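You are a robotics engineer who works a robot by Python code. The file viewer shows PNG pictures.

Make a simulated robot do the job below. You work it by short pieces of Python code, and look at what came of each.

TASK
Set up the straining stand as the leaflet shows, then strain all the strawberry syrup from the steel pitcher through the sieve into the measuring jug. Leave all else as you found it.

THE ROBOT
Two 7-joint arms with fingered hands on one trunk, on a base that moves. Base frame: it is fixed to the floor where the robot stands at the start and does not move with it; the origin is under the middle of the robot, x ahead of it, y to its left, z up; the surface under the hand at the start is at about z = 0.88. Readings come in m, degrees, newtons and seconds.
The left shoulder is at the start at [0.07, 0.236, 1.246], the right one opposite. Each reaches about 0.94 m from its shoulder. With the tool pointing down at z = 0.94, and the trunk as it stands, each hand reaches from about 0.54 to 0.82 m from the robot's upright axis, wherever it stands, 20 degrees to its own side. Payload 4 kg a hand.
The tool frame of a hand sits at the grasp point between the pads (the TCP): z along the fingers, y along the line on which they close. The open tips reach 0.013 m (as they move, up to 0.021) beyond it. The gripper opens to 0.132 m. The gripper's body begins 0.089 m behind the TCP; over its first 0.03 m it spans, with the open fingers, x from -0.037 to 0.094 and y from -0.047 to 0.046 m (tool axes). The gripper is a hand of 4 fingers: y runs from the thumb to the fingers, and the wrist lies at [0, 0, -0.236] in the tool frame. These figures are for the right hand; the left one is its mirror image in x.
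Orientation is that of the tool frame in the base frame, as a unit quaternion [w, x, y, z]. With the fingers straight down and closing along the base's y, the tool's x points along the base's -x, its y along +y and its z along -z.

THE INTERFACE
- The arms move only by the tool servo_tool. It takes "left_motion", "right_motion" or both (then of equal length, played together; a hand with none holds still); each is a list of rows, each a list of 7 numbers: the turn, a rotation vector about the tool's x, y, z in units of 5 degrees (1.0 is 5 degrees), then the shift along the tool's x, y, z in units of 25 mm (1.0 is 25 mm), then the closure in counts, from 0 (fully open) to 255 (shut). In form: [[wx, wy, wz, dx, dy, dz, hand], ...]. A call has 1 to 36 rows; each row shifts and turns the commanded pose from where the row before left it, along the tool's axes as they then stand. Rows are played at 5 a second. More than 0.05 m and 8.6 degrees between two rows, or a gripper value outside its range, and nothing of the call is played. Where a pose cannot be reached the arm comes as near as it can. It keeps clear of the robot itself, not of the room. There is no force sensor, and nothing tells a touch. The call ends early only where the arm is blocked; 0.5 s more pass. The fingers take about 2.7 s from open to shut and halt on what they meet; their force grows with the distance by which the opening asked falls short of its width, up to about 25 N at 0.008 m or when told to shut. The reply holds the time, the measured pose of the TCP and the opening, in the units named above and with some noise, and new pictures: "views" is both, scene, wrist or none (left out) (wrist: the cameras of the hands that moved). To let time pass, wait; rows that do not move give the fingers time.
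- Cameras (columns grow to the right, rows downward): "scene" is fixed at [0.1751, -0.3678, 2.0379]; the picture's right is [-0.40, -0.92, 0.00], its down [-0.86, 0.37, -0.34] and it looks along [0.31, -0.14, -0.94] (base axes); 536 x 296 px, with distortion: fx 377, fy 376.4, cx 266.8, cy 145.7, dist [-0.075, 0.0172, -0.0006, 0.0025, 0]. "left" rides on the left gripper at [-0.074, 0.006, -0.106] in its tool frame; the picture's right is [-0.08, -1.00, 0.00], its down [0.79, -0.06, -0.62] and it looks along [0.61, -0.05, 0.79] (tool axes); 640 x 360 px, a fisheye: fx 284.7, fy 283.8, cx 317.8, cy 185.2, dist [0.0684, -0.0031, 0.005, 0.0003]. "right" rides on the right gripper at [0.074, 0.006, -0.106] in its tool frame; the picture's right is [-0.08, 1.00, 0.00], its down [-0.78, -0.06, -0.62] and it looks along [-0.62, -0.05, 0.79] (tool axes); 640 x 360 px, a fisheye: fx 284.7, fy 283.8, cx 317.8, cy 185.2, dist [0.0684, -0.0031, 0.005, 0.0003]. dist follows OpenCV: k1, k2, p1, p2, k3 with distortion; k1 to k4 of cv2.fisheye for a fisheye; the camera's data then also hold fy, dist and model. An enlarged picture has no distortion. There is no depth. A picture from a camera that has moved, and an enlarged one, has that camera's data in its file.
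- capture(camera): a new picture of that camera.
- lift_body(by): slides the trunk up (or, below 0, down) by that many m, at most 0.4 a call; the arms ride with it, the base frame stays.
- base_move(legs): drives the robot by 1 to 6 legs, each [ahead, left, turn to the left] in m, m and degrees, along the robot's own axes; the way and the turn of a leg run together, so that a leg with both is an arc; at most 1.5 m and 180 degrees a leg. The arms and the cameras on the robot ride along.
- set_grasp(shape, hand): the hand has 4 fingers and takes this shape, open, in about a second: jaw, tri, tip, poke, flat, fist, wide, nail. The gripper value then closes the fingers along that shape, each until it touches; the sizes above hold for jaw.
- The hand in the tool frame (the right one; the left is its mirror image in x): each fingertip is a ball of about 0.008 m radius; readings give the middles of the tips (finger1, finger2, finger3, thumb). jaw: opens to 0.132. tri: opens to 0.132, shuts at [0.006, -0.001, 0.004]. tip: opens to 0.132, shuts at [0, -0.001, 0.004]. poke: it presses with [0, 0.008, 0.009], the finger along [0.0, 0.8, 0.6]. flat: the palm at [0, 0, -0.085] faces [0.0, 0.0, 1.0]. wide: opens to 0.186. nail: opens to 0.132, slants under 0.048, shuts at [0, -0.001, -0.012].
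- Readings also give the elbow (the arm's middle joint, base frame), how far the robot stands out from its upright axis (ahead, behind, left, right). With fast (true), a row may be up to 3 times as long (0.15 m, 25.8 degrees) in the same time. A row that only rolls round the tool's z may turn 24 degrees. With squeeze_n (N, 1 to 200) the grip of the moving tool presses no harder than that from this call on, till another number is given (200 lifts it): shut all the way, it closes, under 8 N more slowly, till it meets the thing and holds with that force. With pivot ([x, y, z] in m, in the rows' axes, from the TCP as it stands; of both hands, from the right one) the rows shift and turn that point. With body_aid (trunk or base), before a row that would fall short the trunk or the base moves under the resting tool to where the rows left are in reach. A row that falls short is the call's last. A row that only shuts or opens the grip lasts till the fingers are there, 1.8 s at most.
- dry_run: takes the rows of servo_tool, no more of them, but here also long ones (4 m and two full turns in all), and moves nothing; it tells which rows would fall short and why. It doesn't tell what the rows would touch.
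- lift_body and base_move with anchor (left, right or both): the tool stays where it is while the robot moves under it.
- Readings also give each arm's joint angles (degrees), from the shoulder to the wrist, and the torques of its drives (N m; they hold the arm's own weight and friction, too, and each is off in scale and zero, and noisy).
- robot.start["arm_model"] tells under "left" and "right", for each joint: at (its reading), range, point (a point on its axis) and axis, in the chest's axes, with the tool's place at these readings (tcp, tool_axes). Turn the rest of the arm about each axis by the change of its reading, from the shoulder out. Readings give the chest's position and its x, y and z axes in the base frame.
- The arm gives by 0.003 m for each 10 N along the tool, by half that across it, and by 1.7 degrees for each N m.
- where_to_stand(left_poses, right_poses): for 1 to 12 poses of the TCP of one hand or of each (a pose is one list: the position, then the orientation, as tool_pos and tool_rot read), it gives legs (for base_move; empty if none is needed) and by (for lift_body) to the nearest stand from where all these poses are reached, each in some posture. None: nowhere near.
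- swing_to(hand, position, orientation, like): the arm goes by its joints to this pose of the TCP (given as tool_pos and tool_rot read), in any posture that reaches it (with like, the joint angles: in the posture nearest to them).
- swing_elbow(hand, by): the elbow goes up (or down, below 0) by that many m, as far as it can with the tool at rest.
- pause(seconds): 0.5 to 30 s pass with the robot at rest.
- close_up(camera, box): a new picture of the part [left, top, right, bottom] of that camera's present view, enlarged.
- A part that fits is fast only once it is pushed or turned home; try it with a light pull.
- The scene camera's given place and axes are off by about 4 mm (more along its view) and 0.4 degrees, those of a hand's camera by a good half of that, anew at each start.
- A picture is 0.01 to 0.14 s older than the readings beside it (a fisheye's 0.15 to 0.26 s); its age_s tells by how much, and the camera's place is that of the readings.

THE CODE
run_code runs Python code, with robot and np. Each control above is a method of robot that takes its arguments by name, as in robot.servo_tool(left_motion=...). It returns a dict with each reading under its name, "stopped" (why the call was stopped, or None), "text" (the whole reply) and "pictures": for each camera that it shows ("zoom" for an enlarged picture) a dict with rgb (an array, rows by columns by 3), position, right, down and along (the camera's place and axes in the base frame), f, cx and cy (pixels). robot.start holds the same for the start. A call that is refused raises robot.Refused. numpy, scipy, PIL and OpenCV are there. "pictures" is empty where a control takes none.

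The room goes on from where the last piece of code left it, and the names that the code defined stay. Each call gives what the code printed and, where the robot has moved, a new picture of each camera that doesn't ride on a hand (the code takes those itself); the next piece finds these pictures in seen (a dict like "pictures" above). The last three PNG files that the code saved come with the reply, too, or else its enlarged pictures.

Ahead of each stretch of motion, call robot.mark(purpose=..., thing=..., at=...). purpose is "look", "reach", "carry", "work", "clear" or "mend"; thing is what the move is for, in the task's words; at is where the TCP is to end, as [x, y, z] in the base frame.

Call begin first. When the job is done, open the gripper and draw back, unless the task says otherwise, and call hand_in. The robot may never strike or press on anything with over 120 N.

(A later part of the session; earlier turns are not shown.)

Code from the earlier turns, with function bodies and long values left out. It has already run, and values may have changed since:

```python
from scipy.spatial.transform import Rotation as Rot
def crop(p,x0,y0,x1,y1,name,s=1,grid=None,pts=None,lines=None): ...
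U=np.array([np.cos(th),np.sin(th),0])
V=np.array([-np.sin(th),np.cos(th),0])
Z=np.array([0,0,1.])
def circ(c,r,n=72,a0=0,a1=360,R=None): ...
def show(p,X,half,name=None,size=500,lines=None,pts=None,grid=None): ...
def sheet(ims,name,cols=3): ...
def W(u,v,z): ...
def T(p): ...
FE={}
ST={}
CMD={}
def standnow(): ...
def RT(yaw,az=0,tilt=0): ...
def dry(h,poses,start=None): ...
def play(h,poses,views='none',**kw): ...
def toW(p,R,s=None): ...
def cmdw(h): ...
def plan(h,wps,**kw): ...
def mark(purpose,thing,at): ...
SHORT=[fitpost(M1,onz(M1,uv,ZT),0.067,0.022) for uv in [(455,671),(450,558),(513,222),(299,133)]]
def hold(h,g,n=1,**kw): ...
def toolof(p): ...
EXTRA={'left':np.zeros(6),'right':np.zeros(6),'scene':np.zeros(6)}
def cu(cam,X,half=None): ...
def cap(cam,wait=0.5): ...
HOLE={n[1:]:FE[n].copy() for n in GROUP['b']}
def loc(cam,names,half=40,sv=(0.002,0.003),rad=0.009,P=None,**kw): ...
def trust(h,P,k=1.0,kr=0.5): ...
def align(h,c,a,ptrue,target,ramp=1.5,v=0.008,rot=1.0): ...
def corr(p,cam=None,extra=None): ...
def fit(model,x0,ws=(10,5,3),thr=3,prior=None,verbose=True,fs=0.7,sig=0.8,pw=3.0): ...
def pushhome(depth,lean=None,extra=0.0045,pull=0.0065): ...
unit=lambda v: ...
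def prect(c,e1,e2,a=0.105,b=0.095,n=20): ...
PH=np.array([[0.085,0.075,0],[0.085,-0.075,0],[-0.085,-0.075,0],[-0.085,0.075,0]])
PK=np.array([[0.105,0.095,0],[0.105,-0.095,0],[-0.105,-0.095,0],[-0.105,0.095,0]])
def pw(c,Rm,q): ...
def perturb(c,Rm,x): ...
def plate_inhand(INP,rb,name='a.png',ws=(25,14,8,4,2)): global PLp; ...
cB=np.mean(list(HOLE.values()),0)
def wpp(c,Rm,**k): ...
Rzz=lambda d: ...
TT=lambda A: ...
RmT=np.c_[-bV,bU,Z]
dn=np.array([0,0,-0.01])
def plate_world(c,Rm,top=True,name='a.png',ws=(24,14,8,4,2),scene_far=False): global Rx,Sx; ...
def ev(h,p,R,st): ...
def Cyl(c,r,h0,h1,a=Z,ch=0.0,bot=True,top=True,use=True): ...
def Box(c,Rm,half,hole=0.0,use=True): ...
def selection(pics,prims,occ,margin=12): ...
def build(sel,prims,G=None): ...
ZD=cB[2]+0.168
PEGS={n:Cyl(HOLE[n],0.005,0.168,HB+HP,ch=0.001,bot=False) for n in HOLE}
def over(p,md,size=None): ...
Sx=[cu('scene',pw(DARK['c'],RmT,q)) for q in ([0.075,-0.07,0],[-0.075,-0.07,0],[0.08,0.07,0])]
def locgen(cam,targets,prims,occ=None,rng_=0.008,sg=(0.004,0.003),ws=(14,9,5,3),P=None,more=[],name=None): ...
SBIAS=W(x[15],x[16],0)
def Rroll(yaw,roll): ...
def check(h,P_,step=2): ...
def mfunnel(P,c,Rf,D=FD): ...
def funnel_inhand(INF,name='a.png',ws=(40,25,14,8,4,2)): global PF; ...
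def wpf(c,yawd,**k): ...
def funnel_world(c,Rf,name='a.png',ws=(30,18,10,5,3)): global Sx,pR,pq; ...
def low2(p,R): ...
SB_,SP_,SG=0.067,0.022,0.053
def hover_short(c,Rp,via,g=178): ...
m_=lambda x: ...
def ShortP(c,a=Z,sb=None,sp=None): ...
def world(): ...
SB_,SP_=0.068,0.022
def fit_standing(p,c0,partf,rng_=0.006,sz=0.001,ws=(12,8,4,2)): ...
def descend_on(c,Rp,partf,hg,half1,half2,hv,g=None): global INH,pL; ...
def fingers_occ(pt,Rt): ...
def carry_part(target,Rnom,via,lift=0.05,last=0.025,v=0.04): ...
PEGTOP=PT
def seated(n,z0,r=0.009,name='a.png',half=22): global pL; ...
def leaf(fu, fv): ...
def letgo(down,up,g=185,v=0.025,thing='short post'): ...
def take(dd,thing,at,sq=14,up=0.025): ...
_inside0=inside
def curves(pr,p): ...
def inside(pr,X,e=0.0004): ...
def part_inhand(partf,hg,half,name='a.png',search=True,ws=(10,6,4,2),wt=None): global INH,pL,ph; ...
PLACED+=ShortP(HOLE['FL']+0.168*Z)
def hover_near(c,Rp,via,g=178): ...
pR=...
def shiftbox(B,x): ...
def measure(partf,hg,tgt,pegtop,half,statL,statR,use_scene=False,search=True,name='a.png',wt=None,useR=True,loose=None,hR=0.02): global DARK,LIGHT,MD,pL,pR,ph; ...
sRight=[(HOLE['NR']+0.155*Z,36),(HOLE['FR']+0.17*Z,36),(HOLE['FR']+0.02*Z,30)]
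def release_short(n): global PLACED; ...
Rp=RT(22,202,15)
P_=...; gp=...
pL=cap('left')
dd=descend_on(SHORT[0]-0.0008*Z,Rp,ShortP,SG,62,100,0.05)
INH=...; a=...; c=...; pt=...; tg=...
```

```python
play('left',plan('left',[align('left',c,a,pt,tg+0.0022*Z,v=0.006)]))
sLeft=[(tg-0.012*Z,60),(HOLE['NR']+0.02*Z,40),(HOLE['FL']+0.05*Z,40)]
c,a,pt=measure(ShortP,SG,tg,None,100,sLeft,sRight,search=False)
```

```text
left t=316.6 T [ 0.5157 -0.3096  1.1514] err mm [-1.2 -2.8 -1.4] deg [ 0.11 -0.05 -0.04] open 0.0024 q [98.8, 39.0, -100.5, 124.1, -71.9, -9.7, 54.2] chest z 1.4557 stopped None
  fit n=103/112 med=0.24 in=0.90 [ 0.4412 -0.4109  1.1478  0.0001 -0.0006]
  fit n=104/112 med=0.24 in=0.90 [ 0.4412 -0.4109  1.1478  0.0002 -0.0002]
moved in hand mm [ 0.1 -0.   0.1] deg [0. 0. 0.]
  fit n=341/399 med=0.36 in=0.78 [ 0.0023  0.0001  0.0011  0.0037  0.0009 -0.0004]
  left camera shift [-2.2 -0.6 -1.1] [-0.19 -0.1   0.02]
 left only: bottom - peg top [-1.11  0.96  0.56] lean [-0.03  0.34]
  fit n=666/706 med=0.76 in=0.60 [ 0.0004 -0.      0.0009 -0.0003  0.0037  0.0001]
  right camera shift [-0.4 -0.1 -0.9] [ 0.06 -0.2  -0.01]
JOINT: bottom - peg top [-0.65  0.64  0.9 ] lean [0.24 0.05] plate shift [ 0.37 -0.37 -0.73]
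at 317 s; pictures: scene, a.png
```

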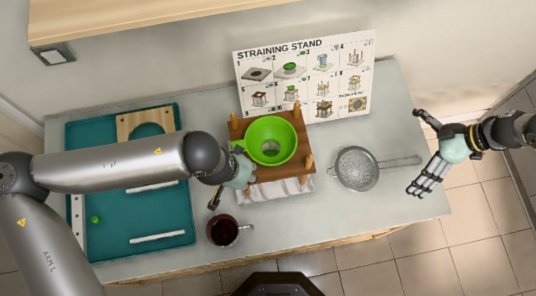

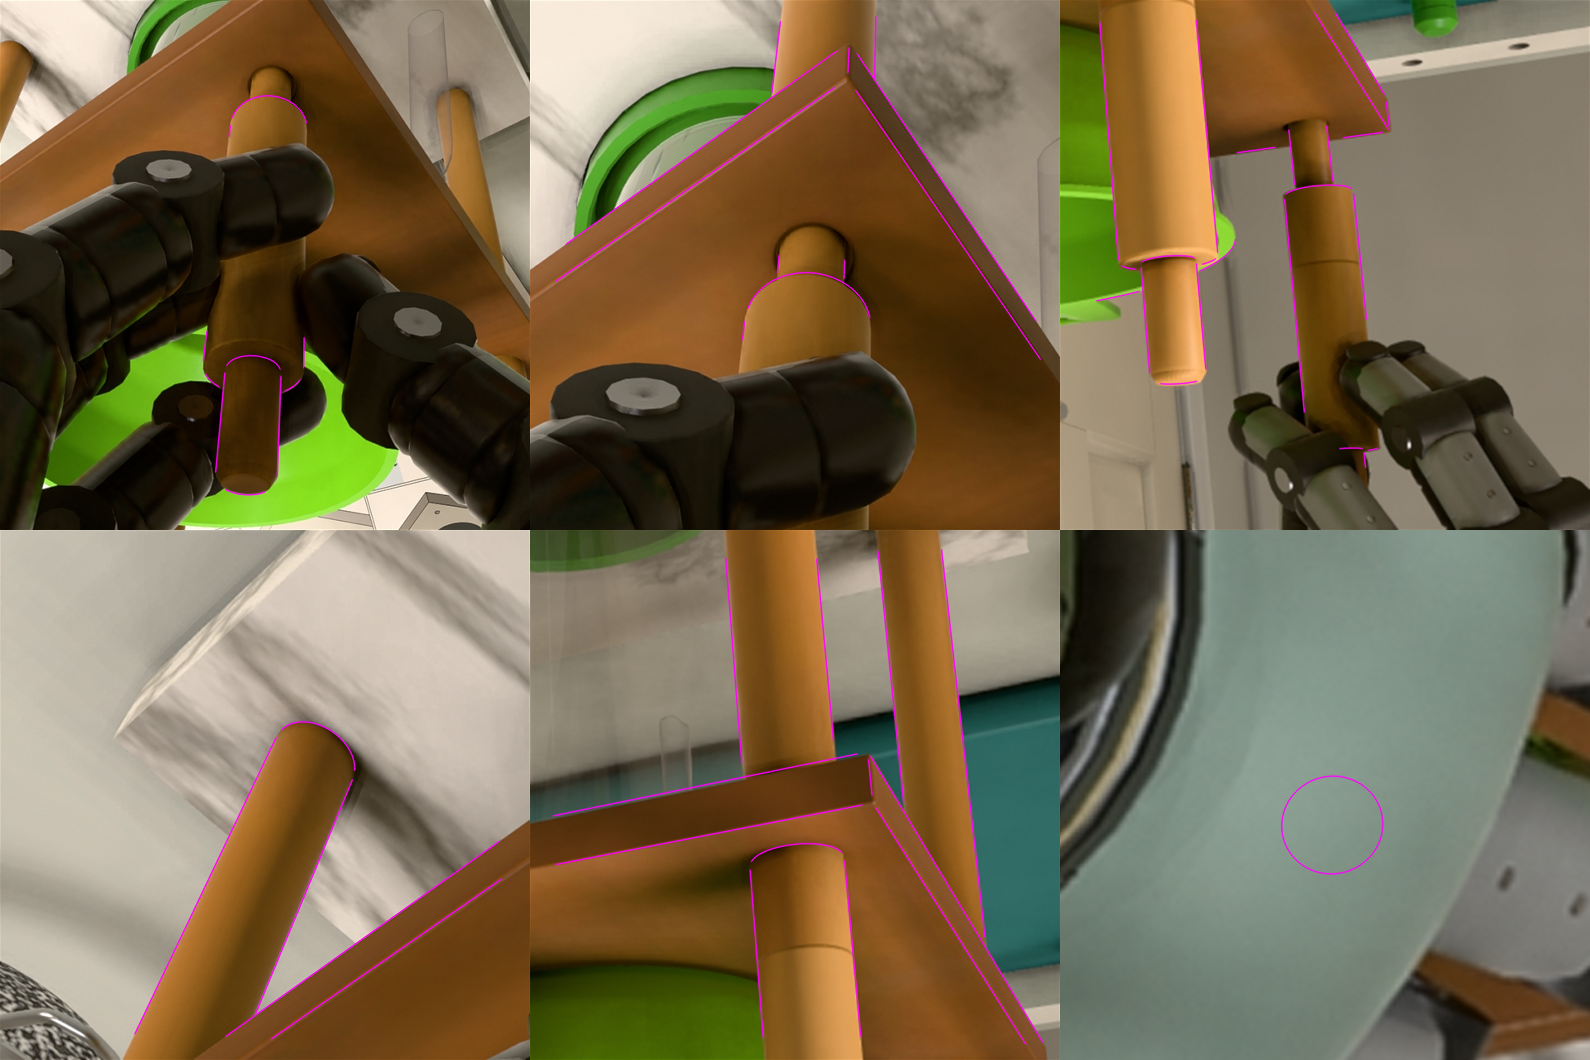

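```python
mark('work','short post',cmdw('left')[0]-0.019*Z)
play('left',plan('left',[dict(d=W(0.0006,-0.0006,-0.0003),v=0.002,b=0.0003),dict(d=-0.0048*Z,v=0.003)]))
c,a,pt=measure(ShortP,SG,tg,None,100,sLeft,sRight,search=False)
```

```text
left t=317.8 T [ 0.5162 -0.3114  1.1481] err mm [-1.3 -4.1  0.4] deg [ 0.11 -0.05 -0.04] open 0.0024 q [98.2, 38.8, -100.7, 123.6, -71.6, -10.2, 53.9] chest z 1.4557 stopped None
  fit n=103/112 med=0.27 in=0.90 [ 0.4416 -0.4132  1.1437  0.0159 -0.0181]
  fit n=104/113 med=0.26 in=0.90 [ 0.4416 -0.4132  1.1437 -0.0001  0.0001]
moved in hand mm [-0.1 -0.  -0. ] deg [ 1.3 -0.1  0.4]
  fit n=313/386 med=0.37 in=0.81 [ 0.001  -0.0004  0.0001  0.0039  0.0012  0.0008]
  left camera shift [-1.1  0.2 -0.1] [-0.2  -0.11 -0.04]
 left only: bottom - peg top [-0.15  0.18 -2.55] lean [ 1.1  -0.45]
  fit n=674/708 med=0.72 in=0.61 [ 0.0002 -0.0002  0.0007 -0.0001  0.0037  0.0002]
  right camera shift [-0.3  0.1 -0.7] [ 0.05 -0.2  -0.01]
JOINT: bottom - peg top [ 0.2  -0.07 -2.26] lean [ 1.34 -0.66] plate shift [ 0.36 -0.3  -0.48]
at 318 s; pictures: scene, a.png
```

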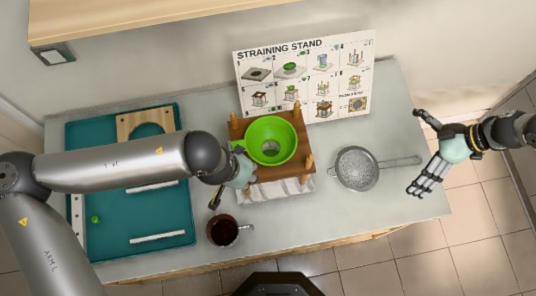

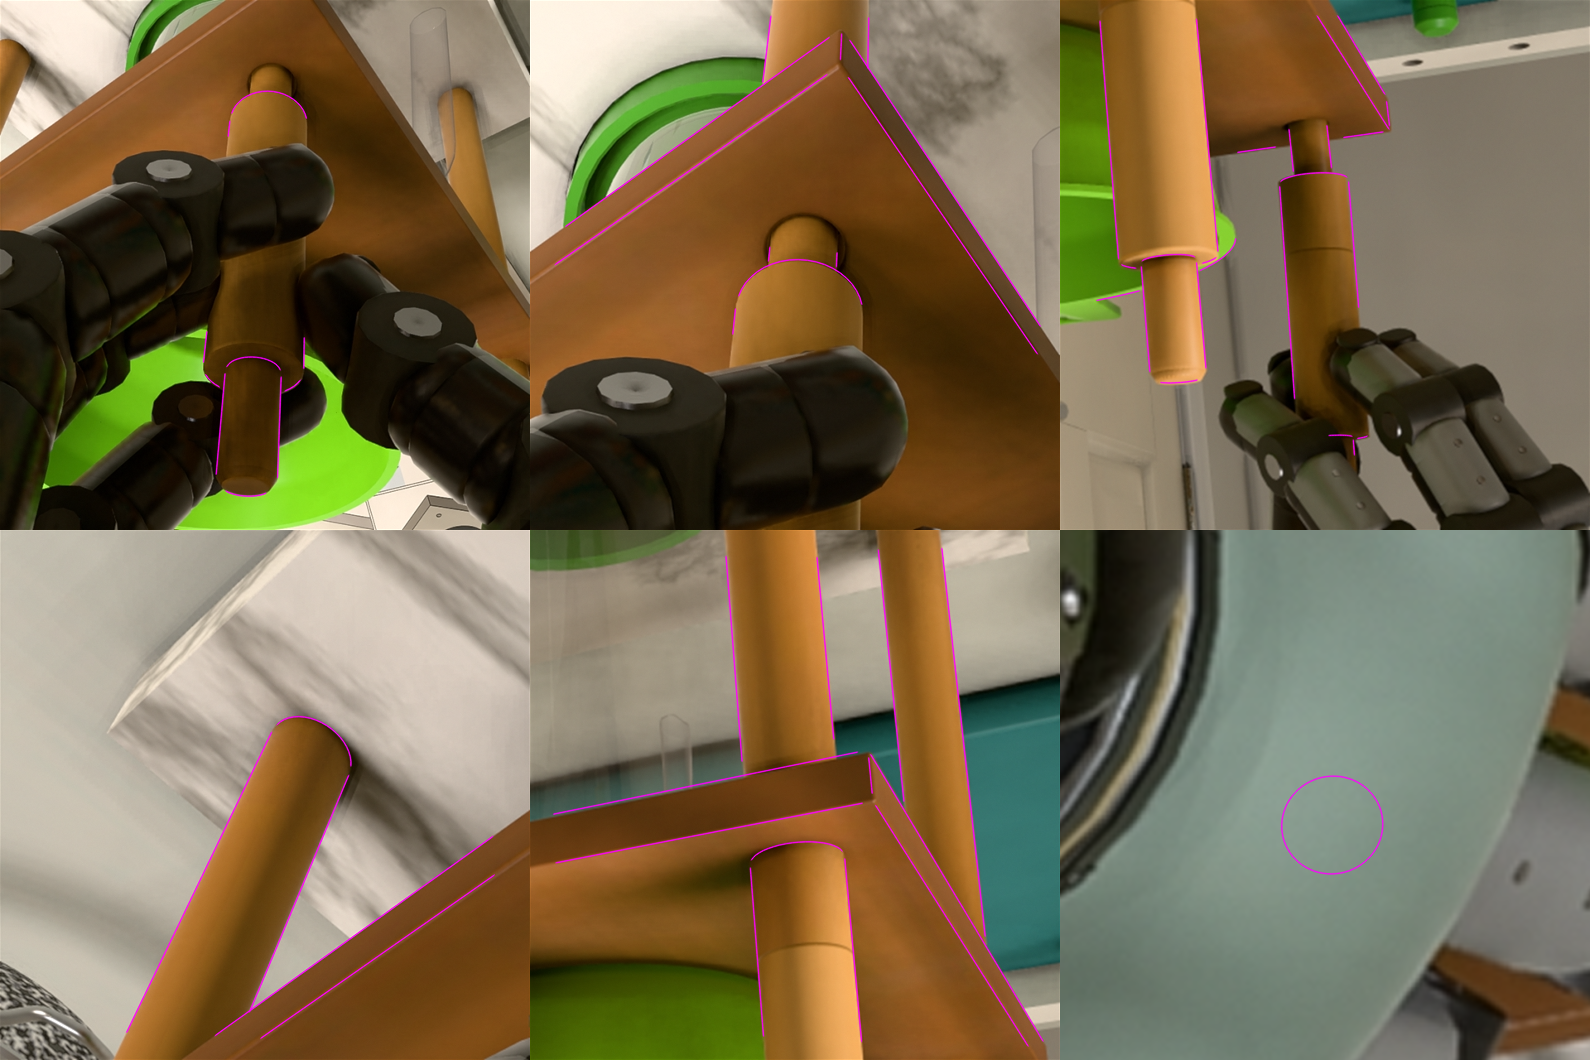

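```python
play('left',plan('left',[dict(d=-np.r_[a[:2],0]*0.05-0.003*Z,v=0.003,b=0.001),dict(d=-0.0157*Z,v=0.004)])); seated('NL',0.168,name='c.png')
st=standnow()
cL=np.mean([FE[n] for n in ['lFL','lFR','lNR','lNL']],0); lU=unit((FE['lFL']+FE['lFR']-FE['lNL']-FE['lNR'])*[1,1,0]); lV=np.cross(Z,lU); print(T(cL),T(lU))
for nm,p,y,pp_,y2 in (('near->left',cL-0.0837*lU,90,cB+0.0837*V,0),('near->right',cL-0.0837*lU,90,cB-0.0837*V,180),('right->near',cL-0.0787*lV,180,cB-0.0787*U,90),('left->near',cL+0.0787*lV,0,cB-0.0787*U,90)):
    print(nm,[ev('left',p+dz*Z,Rroll(y,-5),st) for dz in (0,0.1)],[ev('left',pp_*[1,1,0]+z*Z,Rroll(y2,-5),st) for z in (1.15,1.20)])
```

```text
left t=319.6 T [ 0.515  -0.3106  1.1321] err mm [-1.3 -3.8  3.1] deg [-0.09 -0.37 -0.08] open 0.0024 q [97.6, 38.7, -103.0, 123.3, -69.3, -12.1, 53.0] chest z 1.4555 stopped None
  fit n=663/706 med=0.66 in=0.65 [ 0.001  -0.0004  0.0004 -0.0002  0.0041  0.0008]
  right camera shift [-1.1  0.2 -0.4] [ 0.06 -0.23 -0.05]
[ 0.75   -0.0189  0.9094] [ 1.      0.0041 -0.    ]
near->left ['25/186/ -59', '19/118/ -55'] ['18/ 76/ -97', '18/ 61/ -97']
near->right ['25/186/ -59', '19/118/ -55'] ['20/ 79/  84', '20/ 61/  86']
right->near ['  --  ', '21/108/  32'] ['24/128/   6', '24/111/   8']
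left->near ['  --  ', ' 7/122/-157'] ['24/128/   6', '24/111/   8']
at 320 s; pictures: scene, c.png
```

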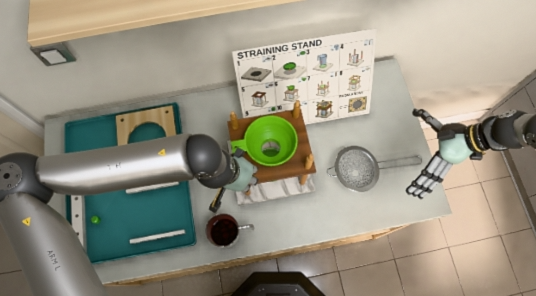

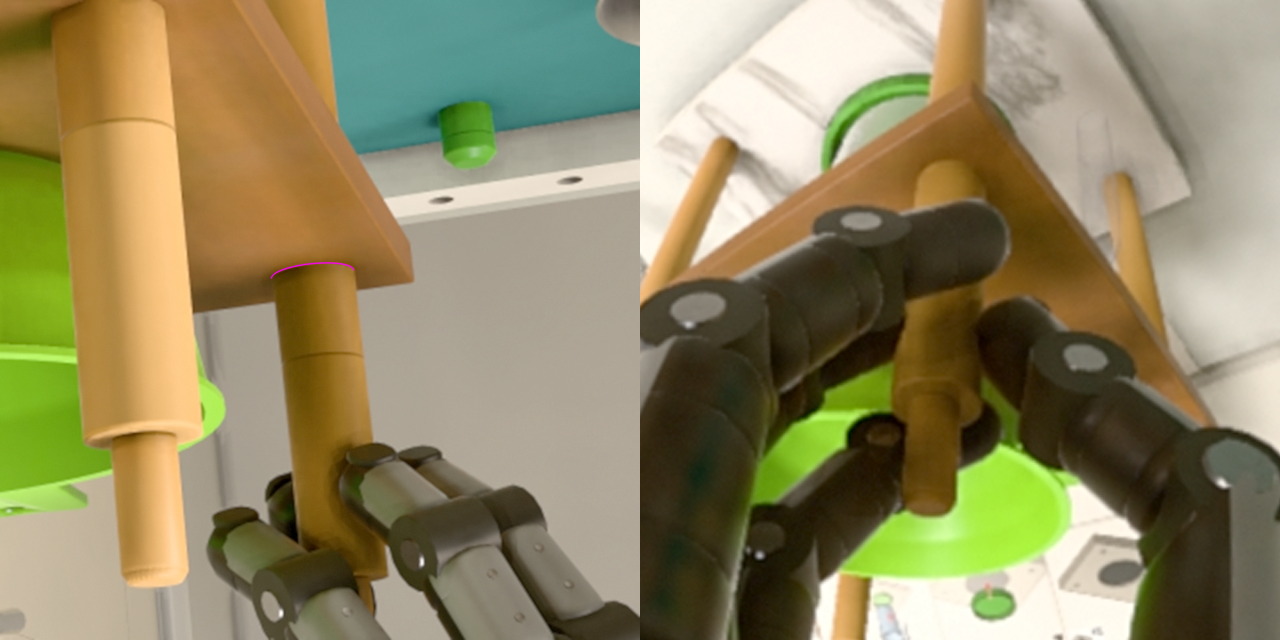

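```python
release_short('NL')
RBL=0.0624; RmL=np.c_[lU,lV,Z]
yawL=np.degrees(np.arctan2(T(lU)[1],T(lU)[0]))+90
Rg=Rroll(yawL,-5); web=cL-0.0837*lU-0.005*Z; gp=web-Rg@np.array([0,-0.001,0.0045])+0.0003*Z
print(T(gp),T(gp+Rg@[0,0.029,0.005]),T(gp+Rg@[0,-0.031,0.0035]))
P_=plan('left',[dict(p=W(0.56,-0.17,1.16),R=RT(120,320,8),g=160,b=0.08),dict(p=gp+W(-0.01,-0.01,0.10),R=Rg,g=145,b=0.04),dict(p=gp+0.026*Z,v=0.025)])
check('left',P_); r=dry('left',P_)
mark('reach','light plate',gp)
if 'every row' in r['text']:
    play('left',P_); EXTRA['left']=np.zeros(6)
    LL=prect(cL,lU,lV)+[circ(cL,RBL)]
    pL=loc('left',['lNL','lNR','lFL','lFR']); crop(pL,0,0,640,360,'b.png',2,lines=LL); PLh=pL
    pt,Rt=toolof(pL); print('true tool - cmd',(T(pt-cmdw('left')[0])*1000).round(1),np.degrees(T(Rot.from_matrix(Rt@cmdw('left')[1].T).as_rotvec())).round(2))
```

```text
left t=322.6 T [ 0.5147 -0.3111  1.1922] err mm [-1.6 -4.4  0.7] deg [ 0.13 -0.07 -0.29] open 0.0361 q [106.9, 38.8, -101.5, 125.6, -72.0, -2.8, 57.0] chest z 1.4518 stopped None
[ 0.6657 -0.0192  0.9093] [ 0.6364 -0.0193  0.9068] [ 0.6963 -0.0191  0.9031]
[(20, 170), (20, 140), (19, 107), (18, 84), (19, 94), (20, 125), (22, 150), (24, 167), (24, 167)]
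every row is in reach
left t=326.5 T [ 0.664  -0.0235  0.9352] err mm [-1.7 -4.3 -0.1] deg [-0.04 -0.11 -0.34] open 0.056 q [83.0, 38.8, -124.0, 57.9, -57.5, 17.2, -55.2] chest z 1.4541 stopped None
  lNR [-0.9 -1.1] 0.012 0.51 ok
  lFL [1.  0.3] 0.0118 0.35 ok
  lFR [ 0.8 -1.2] 0.0118 0.43 ok
 loc left 3 [ 0.9 -0.5  1.3 -0.5  0.3 -0.5] cost 0.8
true tool - cmd [-0.4  0.9 -1.2] [-0.09 -0.05 -0.21]
at 327 s; pictures: scene, b.png
```

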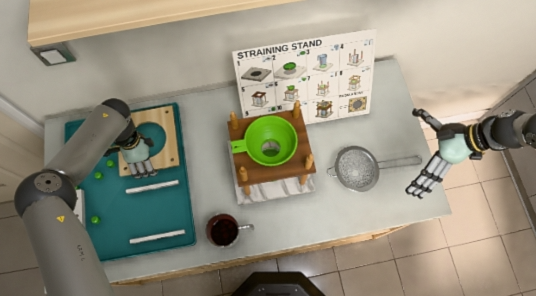

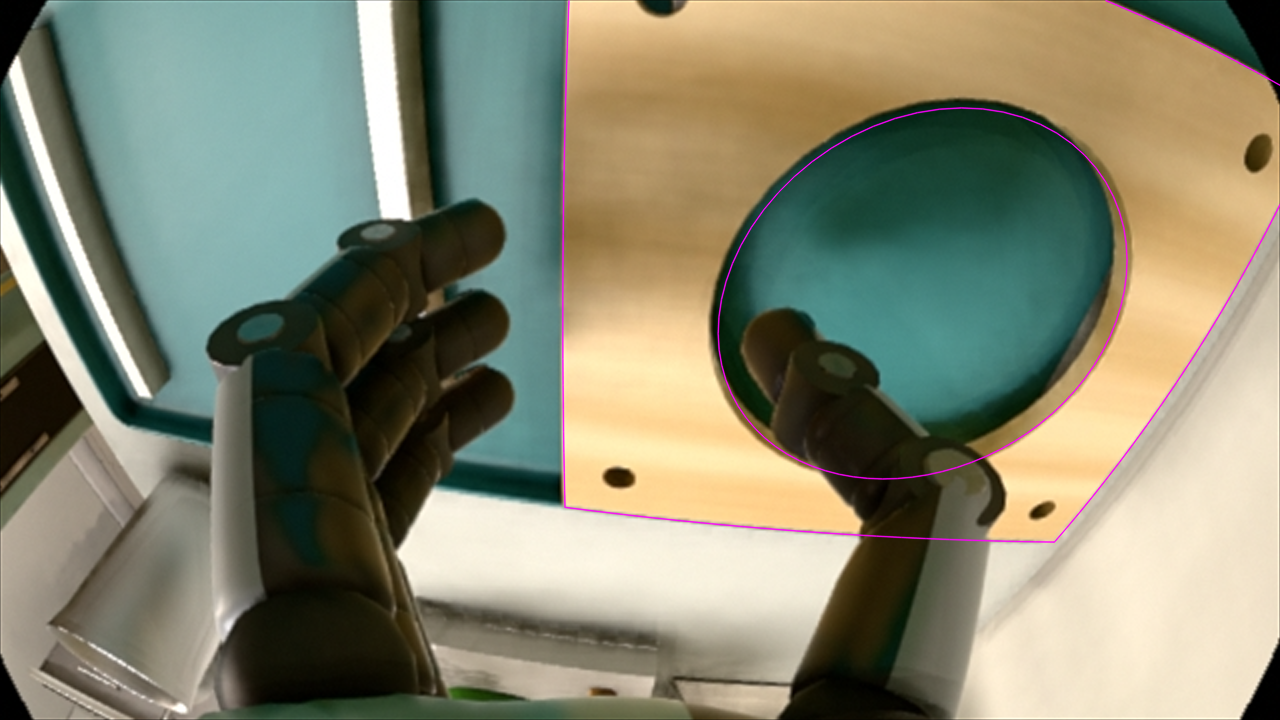

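```python
pz=cu('left',cL,125); pz['extra']=pL['extra'].copy(); corr(pz)
x=fit(lambda x:[(pz,circ(cL+W(x[1],x[2],0),x[0],90,-70,200))],[0.0645,0,0],(14,8,4,2),thr=2,prior=lambda x:np.array(x[1:])/0.0005); RBL=x[0]
ims=[over(pz,[(pz,circ(cL,RBL))],400)]
PEG2={}
for n in HOLE:
    c0=HOLE[n]+0.168*Z; ps=cu('scene',c0+0.05*Z); Pp=ShortP(c0); sel=selection([ps],Pp,world())
    m_=lambda x:build(sel,ShortP(c0,unit(Z+x[0]*U+x[1]*V)),lambda q:q+SBIAS)
    x=fit(m_,[0,0],(5,3,2),thr=1.0,verbose=False); PEG2[n]=c0+0.09*unit(Z+x[0]*U+x[1]*V); print(n,'top off mm',(x*90).round(2)); ims.append(show(ps,c0+0.05*Z,75,size=400,lines=[m[1] for m in m_(x)]))
sheet(ims,'a.png',3)
```

```text
fit n=87/90 med=0.36 in=0.93 [ 0.0644 -0.0001  0.0001]
FL top off mm [ 0.35 -0.24]
FR top off mm [ 0.08 -0.33]
NR top off mm [0.54 0.15]
NL top off mm [0.01 0.22]
at 327 s; pictures: a.png
```

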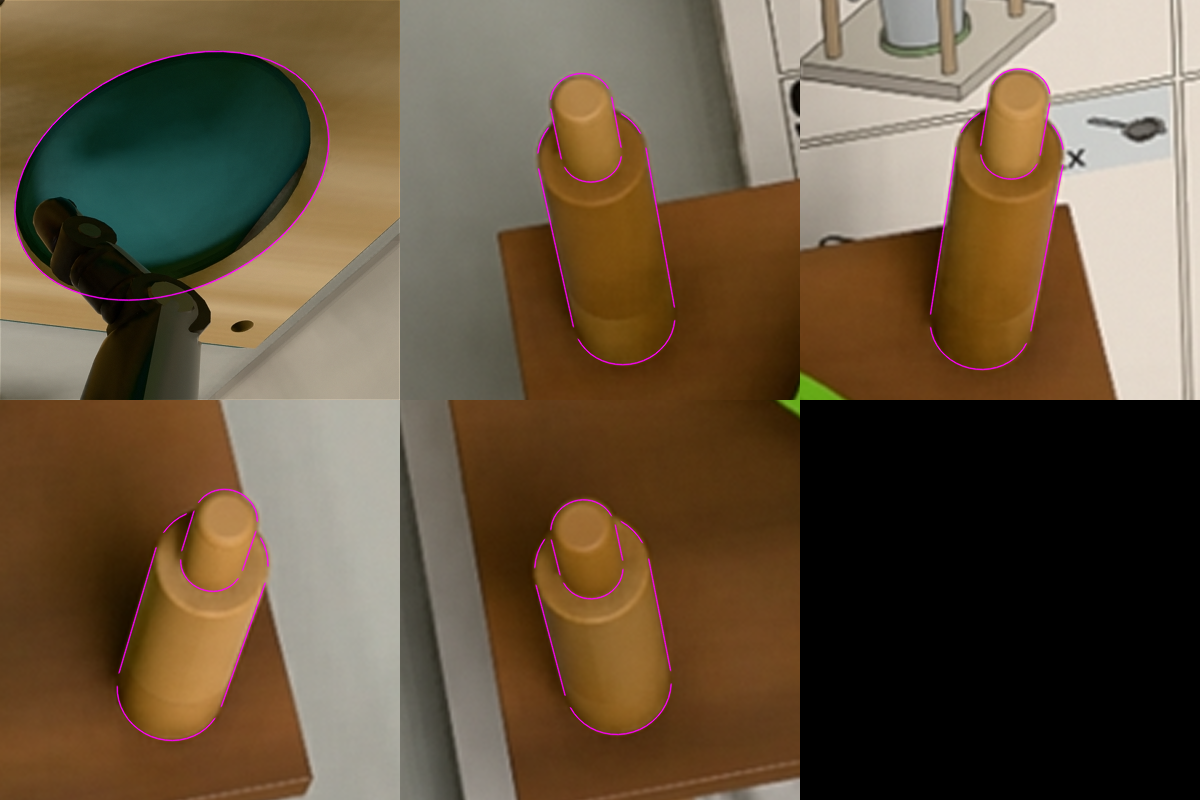

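```python
web=cL-0.0847*lU-0.005*Z; gp=web-Rg@np.array([0,-0.001,0.0045])+0.0003*Z
trust('left',PLh)
play('left',plan('left',[dict(p=gp+0.012*Z,R=Rg,v=0.012,b=0.004),dict(p=gp+0.0005*Z,v=0.008)]))
pL=loc('left',['lNR','lFR','lFL']); pt,Rt=toolof(pL); e=gp-pt; print('goal - true tool',(T(e)*1000).round(1),np.degrees(T(Rot.from_matrix(Rt@Rg.T).as_rotvec())).round(2),ST['left_fingertips'])
if np.linalg.norm(e)<0.004:
    p,R=CMD['left']; p=p+e
    play('left',[(p,R,165),(p,R,205),(p,R,255)],squeeze_n=22); hold('left',255,3); print(ST['left_fingertips'])
    pL=loc('left',['lNR','lFR','lFL']); pt0,Rt0=toolof(pL)
    mark('carry','light plate',W(0.592,-0.311,1.153))
    play('left',plan('left',[dict(d=0.015*Z,v=0.006)])); print(ST['left_fingertips'])
    pL=cap('left'); crop(pL,0,0,640,360,'b.png',1.6)
```

```text
trust [-0.4  0.9 -1.2] [-0.09 -0.05 -0.21]
left t=328.0 T [ 0.665  -0.0245  0.9107] err mm [ 0.2 -5.2  0.9] deg [-0.04 -0.11 -0.34] open 0.056 q [79.6, 36.5, -124.1, 53.7, -55.3, 18.0, -55.8] chest z 1.4541 stopped None
  lNR [0.1 1.2] 0.0118 0.52 ok
  lFR [-0.4  1.2] 0.0117 0.41 ok
 loc left 2 [-0.2  0.7  0.2 -0.2 -0.2  0.2] cost 0.2
goal - true tool [-0.6  1.5 -0. ] [-0.12 -0.05 -0.25] [[-0.0224, 0.0361, 0.0051], [-0.0001, 0.0361, 0.0049], [0.0227, 0.0363, 0.0048], [0.0001, -0.0369, 0.003]]
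left t=329.4 T [ 0.6648 -0.0224  0.9092] err mm [ 0.7 -4.7 -0.5] deg [-0.04 -0.11 -0.34] open 0.0373 q [79.6, 36.6, -124.2, 53.5, -55.3, 18.2, -55.9] chest z 1.4541 stopped None
left t=330.1 T [ 0.6647 -0.0224  0.9092] err mm [ 0.6 -4.6 -0.5] deg [-0.03 -0.11 -0.18] open 0.0374 q [79.6, 36.6, -124.2, 53.4, -55.3, 18.2, -55.9] chest z 1.4541 stopped None
[[-0.0219, 0.0267, 0.0052], [0.0005, 0.0258, 0.0046], [0.0235, 0.0261, 0.0053], [-0.0001, -0.0273, 0.003]]
  lNR [-0.3 -2.5] 0.012 0.52 ok
  lFR [ 1.8 -2.2] 0.0118 0.4 ok
 loc left 2 [ 0.4 -1.1  0.9  0.5  0.2  0.6] cost 0.6
left t=331.4 T [ 0.6639 -0.0228  0.9263] err mm [-0.2 -5.1  1.6] deg [-0.05  0.05 -0.18] open 0.0373 q [81.6, 38.0, -123.9, 56.1, -57.0, 17.6, -55.7] chest z 1.4541 stopped None
[[-0.0219, 0.0267, 0.0052], [0.0005, 0.0258, 0.0046], [0.0235, 0.0261, 0.0053], [-0.0001, -0.0273, 0.003]]
at 331 s; pictures: scene, b.png
```

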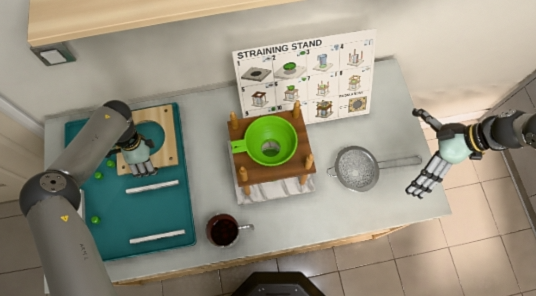

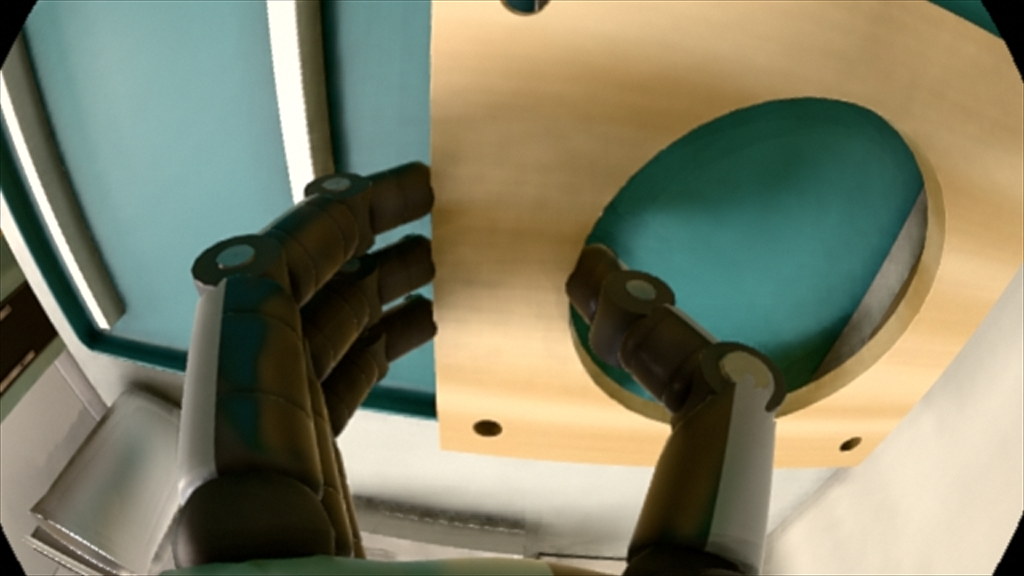

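```python
_curves1=curves
def curves(pr,p):
    if pr['t']=='hole': return [circ(pr['c'],pr['r'],pr['n'],R=pr['R'])]
    return _curves1(pr,p)
def inside(pr,X,e=0.0004): return np.zeros(X.shape[:-1],bool) if pr['t'] in ('ring','hole') else _inside0(pr,X,e)
def PlateP(c,Rm,rb=None):
    rb=rb or RBL
    return [Box(c-0.005*Rm[:,2],Rm,[0.105,0.095,0.005],rb),dict(t='hole',c=c,R=Rm,r=rb,n=120,use=True)]+[dict(t='hole',c=pw(c,Rm,h),R=Rm,r=0.006,n=28,use=True) for h in PH]
def hand_occ(pt,Rt):
    out=fingers_occ(pt,Rt); tips=np.array(ST['left_fingertips'])
    for k,t in enumerate(tips):
        s=1 if k<3 else -1; kn=t+0.04*unit([0,s*0.62,-0.78]); bs=np.array([t[0],s*0.033,-0.095]); out.append(Cyl(pt+Rt@kn,0.014,-0.012,np.linalg.norm(bs-kn),Rt@(bs-kn),use=False))
    return out+[Cyl(pt+Rt@np.array([0,0,-0.089]),0.048,0,0.25,-Rt[:,2],use=False)]
def light_inhand(INP,name='a.png',ws=(25,14,8,4,2)):
    global pL,PLp
    pL=cap('left'); pt,Rt=toolof(pL); c,Rm=pt+Rt@INP[0],Rt@INP[1]; z=lambda q,h:cu('left',pw(c,Rm,q),h)
    PLp=[z([0,0.02,0],125),z([-0.08,-0.075,0],50),z([0.08,-0.06,0],50),z([-0.095,0.06,0],60)]; piv=pw(c,Rm,[-0.085,0,-0.005])
    sel=selection(PLp,PlateP(c,Rm),PlateP(c,Rm)+hand_occ(pt,Rt))
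    def pose_(x): Rr=Rot.from_rotvec(x[3:6]).as_matrix(); return piv+x[:3]+Rr@(c-piv),Rr@Rm
    x=fit(lambda x:build(sel,PlateP(*pose_(x))),np.zeros(6),ws,thr=1.5,prior=lambda x:np.r_[x[:3]/0.002,x[3:]/0.05])
    c,Rm=pose_(x); md=build(sel,PlateP(c,Rm))
    print('moved in hand',(Rt.T@x[:3]*1000).round(1),np.degrees(Rt.T@x[3:]).round(2),'normal lean',np.degrees(T(Rm[:,2])[:2]).round(2),'yaw',np.degrees(np.arctan2(*T(Rm[:,0])[[1,0]])).round(2))
    if name: sheet([over(p,md,420) for p in PLp],name,4)
    return (Rt.T@(c-pt),Rt.T@Rm),c,Rm
INP=(Rt0.T@(cL-pt0),Rt0.T@RmL); INP,c,Rm=light_inhand(INP)
ZS=ZD+SB_; ZP=ZS+SP_; zT=ZP+0.010
wp=[wpp(W(0.735,-0.02,1.02),RmL,b=0.05,v=0.03),wpp(W(0.66,-0.06,zT+0.02),Rzz(-18)@RmL,b=0.06,v=0.03,w=6),wpp(cB*[1,1,0]+(zT+0.028)*Z,RmT,b=0.016,v=0.03,w=6),wpp(cB*[1,1,0]+(zT+0.009)*Z,RmT,v=0.012)]
P_=plan('left',wp); ok=True
for q in P_:
    p,R=toW(q[0],q[1]); K=TT(pw(p+R@INP[0],R@INP[1],PK-[0,0,0.01])); vm,zm=K[:,1].min(),K[:,2].min()
    if (vm<-0.27 and zm<ZP+0.005) or K[:,0].max()>0.89: ok=False; print(T(p),vm,zm,K[:,0].max())
check('left',P_); r=dry('left',P_); print(ok)
```

```text
fit n=319/333 med=0.26 in=0.89 [ 0.0004  0.0004  0.0002  0.0039  0.0197 -0.0038]
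moved in hand [-0.4 -0.3 -0.2] [-1.15 -0.    0.22] normal lean [1.3  0.01] yaw -0.02
[(24, 168), (22, 137), (18, 99), (15, 60), (10, 42), (10, 49), (10, 56), (14, 58), (15, 59), (16, 58), (18, 59), (18, 63), (18, 71), (18, 71)]
every row is in reach
True
at 331 s; pictures: scene, a.png
```

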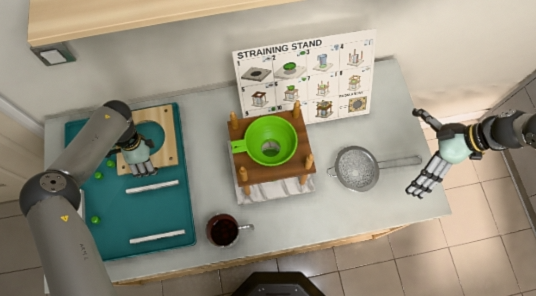

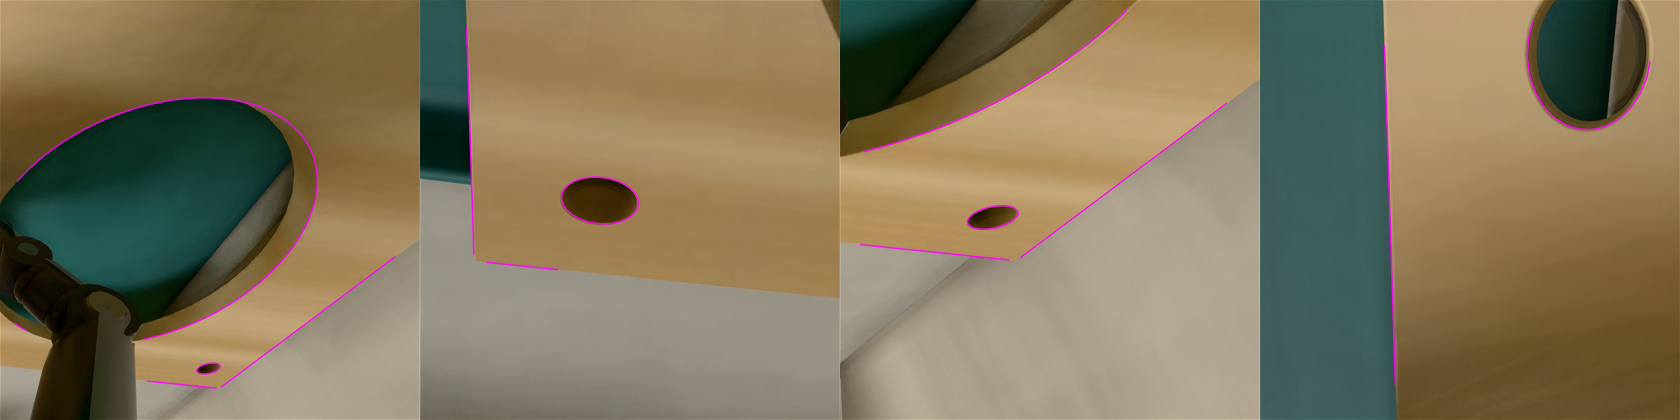

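```python
play('left',P_)
def light_world(c,Rm,name='a.png',ws=(24,14,8,4,2)):
    global pR,Sx,Rx
    pt,Rt=toolof(pL); occ=world()+PlateP(c,Rm)+hand_occ(pt,Rt)
    pR,picsR,Rx,gR,_=locgen('right',[(HOLE['NR']+0.2*Z,36),(HOLE['FR']+0.2*Z,36),(HOLE['FR']+0.02*Z,30)],world(),occ,rng_=0.003,more=[(pw(c,Rm,[0.09,0.075,-0.01]),32),(pw(c,Rm,[0.07,-0.08,-0.01]),32)])
    Sx=[cu('scene',pw(c,Rm,q)) for q in ([0.075,-0.065,0],[0.07,0.07,0],[-0.075,-0.07,0])]
    sR,sS=selection(Rx,PlateP(c,Rm),occ),selection(Sx,PlateP(c,Rm),occ)
    model=lambda c,Rm:build(sR,PlateP(c,Rm))+build(sS,PlateP(c,Rm),lambda q:q+SBIAS)
    x=fit(lambda x:model(*perturb(c,Rm,x)),np.zeros(6),ws,thr=1.2,prior=lambda x:np.r_[x[:3]/0.004,x[3:]/0.02]); c,Rm=perturb(c,Rm,x); md=model(c,Rm)
    for k,n in enumerate(('FR','NR','NL','FL')): print(n,'hole bottom - peg top',(T(pw(c,Rm,PH[k]+dn)-PEG2[n])*1000).round(1))
    print('lean',np.degrees(T(Rm[:,2])[:2]).round(2))
    st_=build(selection(Rx,world(),occ),world())
    sheet([over(p,md+st_,530) for p in Rx]+[over(PLp[3],[],530)]+[over(p,md,530) for p in Sx],name,3)
    return c,Rm
INP,c,Rm=light_inhand(INP,name=None,ws=(14,8,4,2)); c,Rm=light_world(c,Rm)
```

```text
left t=337.5 T [ 0.5925 -0.3148  1.1841] err mm [ 0.3 -4.   0.4] deg [ 0.07 -0.    0.45] open 0.0373 q [116.8, 16.7, -122.8, 93.2, -68.2, 23.6, -96.3] chest z 1.4532 stopped None
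  fit n=320/328 med=0.20 in=0.93 [-0.0001 -0.0002 -0.      0.0235 -0.005  -0.0023]
moved in hand [ 0.  -0.2  0. ] [-1.38 -0.02  0.13] normal lean [-0.05 -1.45] yaw -89.57
  fit n=820/909 med=0.62 in=0.66 [ 0.0002 -0.0006 -0.0011  0.0019  0.0007  0.0012]
  right camera shift [-0.3  0.5  1.1] [-0.1  -0.06 -0.07]
  fit n=917/999 med=0.33 in=0.87 [ 0.0001 -0.0018  0.0004 -0.0016 -0.0002 -0.0006]
FR hole bottom - peg top [ 1.3 -1.3  5.3]
NR hole bottom - peg top [ 1.  -2.4  5. ]
NL hole bottom - peg top [ 0.8 -2.6  9. ]
FL hole bottom - peg top [ 0.4 -1.5  9.3]
lean [-0.08 -1.36]
at 338 s; pictures: scene, a.png
```

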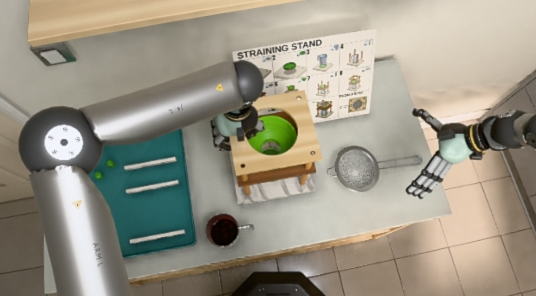

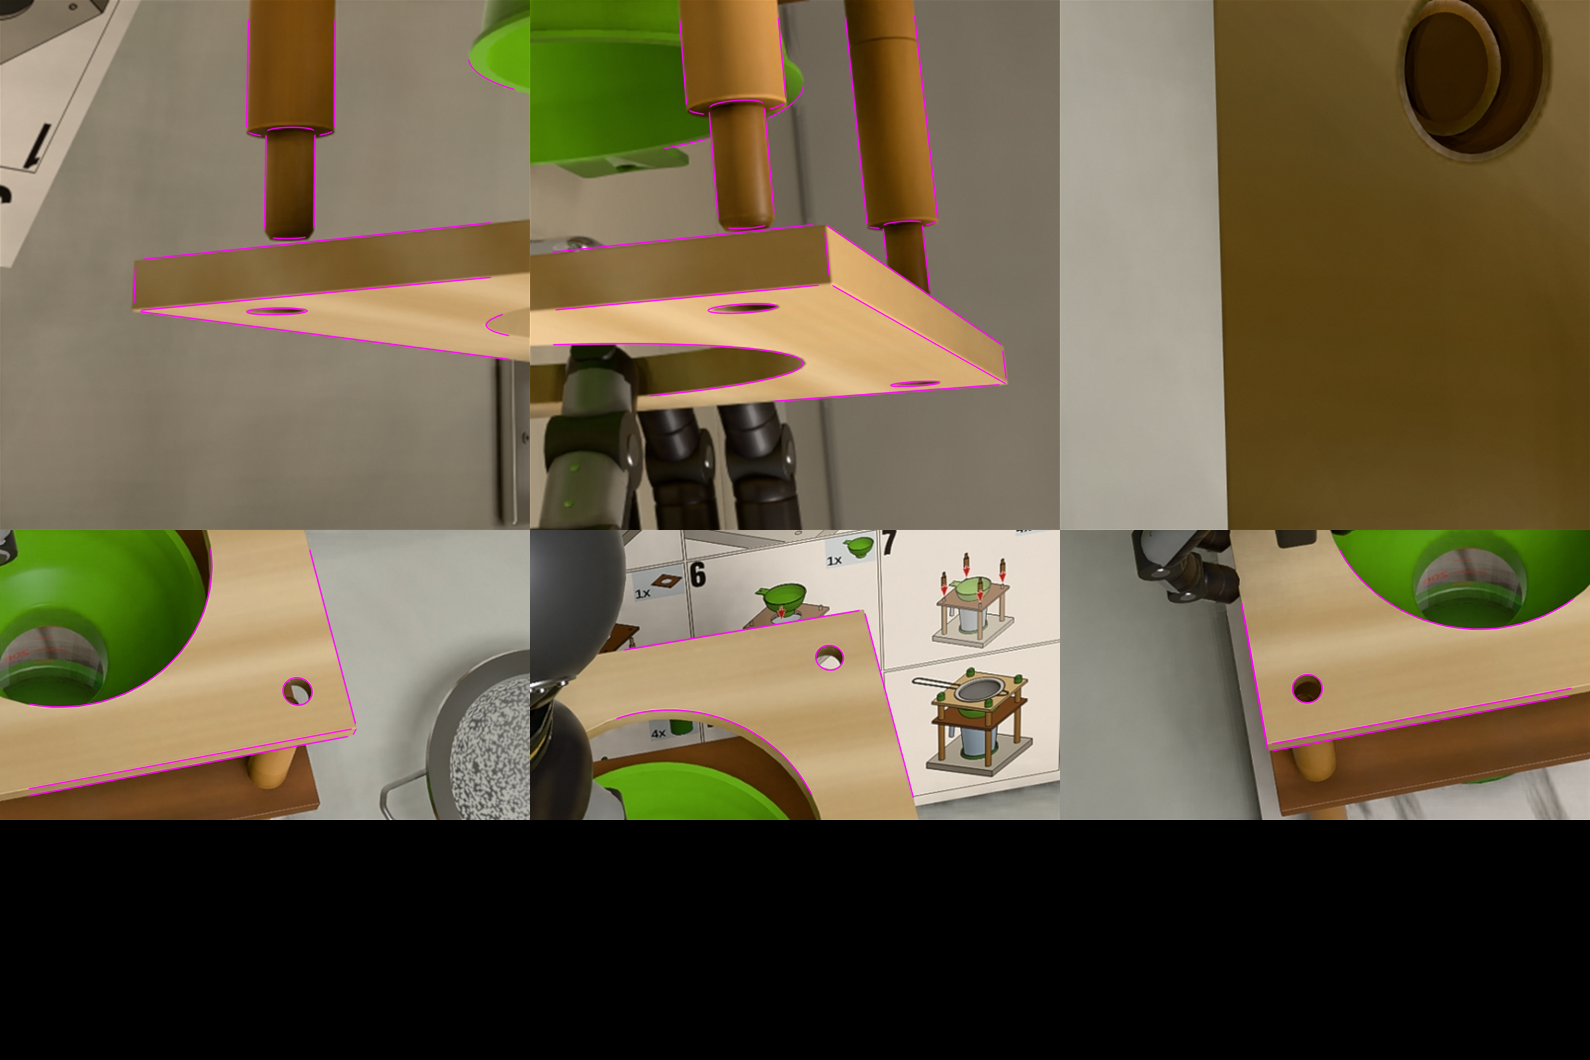

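```python
def rigid(h,c,Rm,c2,Rm2,ptrue,**k):
    Rr=Rm2@Rm.T; pn=c2+Rr@(ptrue-c); p,R=cmdw(h); return dict(p=p+(pn-ptrue),R=Rr@R,**k)
cT=np.mean(list(PEG2.values()),0)*[1,1,0]
ptrue=c-Rm@INP[1].T@INP[0]
play('left',plan('left',[rigid('left',c,Rm,cT+(zT+0.002)*Z,RmT,ptrue,v=0.004,w=1.0)]))
INP,c,Rm=light_inhand(INP,name=None,ws=(8,4,2)); c,Rm=light_world(cT+(zT+0.002)*Z,RmT,ws=(16,10,6,4,2))
```

```text
left t=338.8 T [ 0.5915 -0.3117  1.1758] err mm [-0.2 -3.  -0.7] deg [ 0.17 -0.09  0.23] open 0.0373 q [116.1, 18.2, -122.7, 94.3, -66.8, 22.4, -96.5] chest z 1.4532 stopped None
  fit n=327/332 med=0.20 in=0.92 [ 0.     -0.      0.      0.0007 -0.0003  0.0001]
moved in hand [-0. -0. -0.] [-0.04 -0.01 -0.01] normal lean [-0.12 -0.15] yaw -90.15
  fit n=831/911 med=0.59 in=0.67 [ 0.0002 -0.0011 -0.0011  0.0021  0.0007  0.0008]
  right camera shift [-0.4  1.   1.1] [-0.11 -0.07 -0.05]
  fit n=934/1025 med=0.31 in=0.90 [-0.0006  0.0003 -0.0004  0.0005 -0.0002 -0.0046]
FR hole bottom - peg top [-0.9  0.1  1.6]
NR hole bottom - peg top [-1.3  0.4  1.5]
NL hole bottom - peg top [0.  0.2 1.6]
FL hole bottom - peg top [-0.4 -0.   1.6]
lean [-0.   -0.03]
at 339 s; pictures: scene, a.png
```

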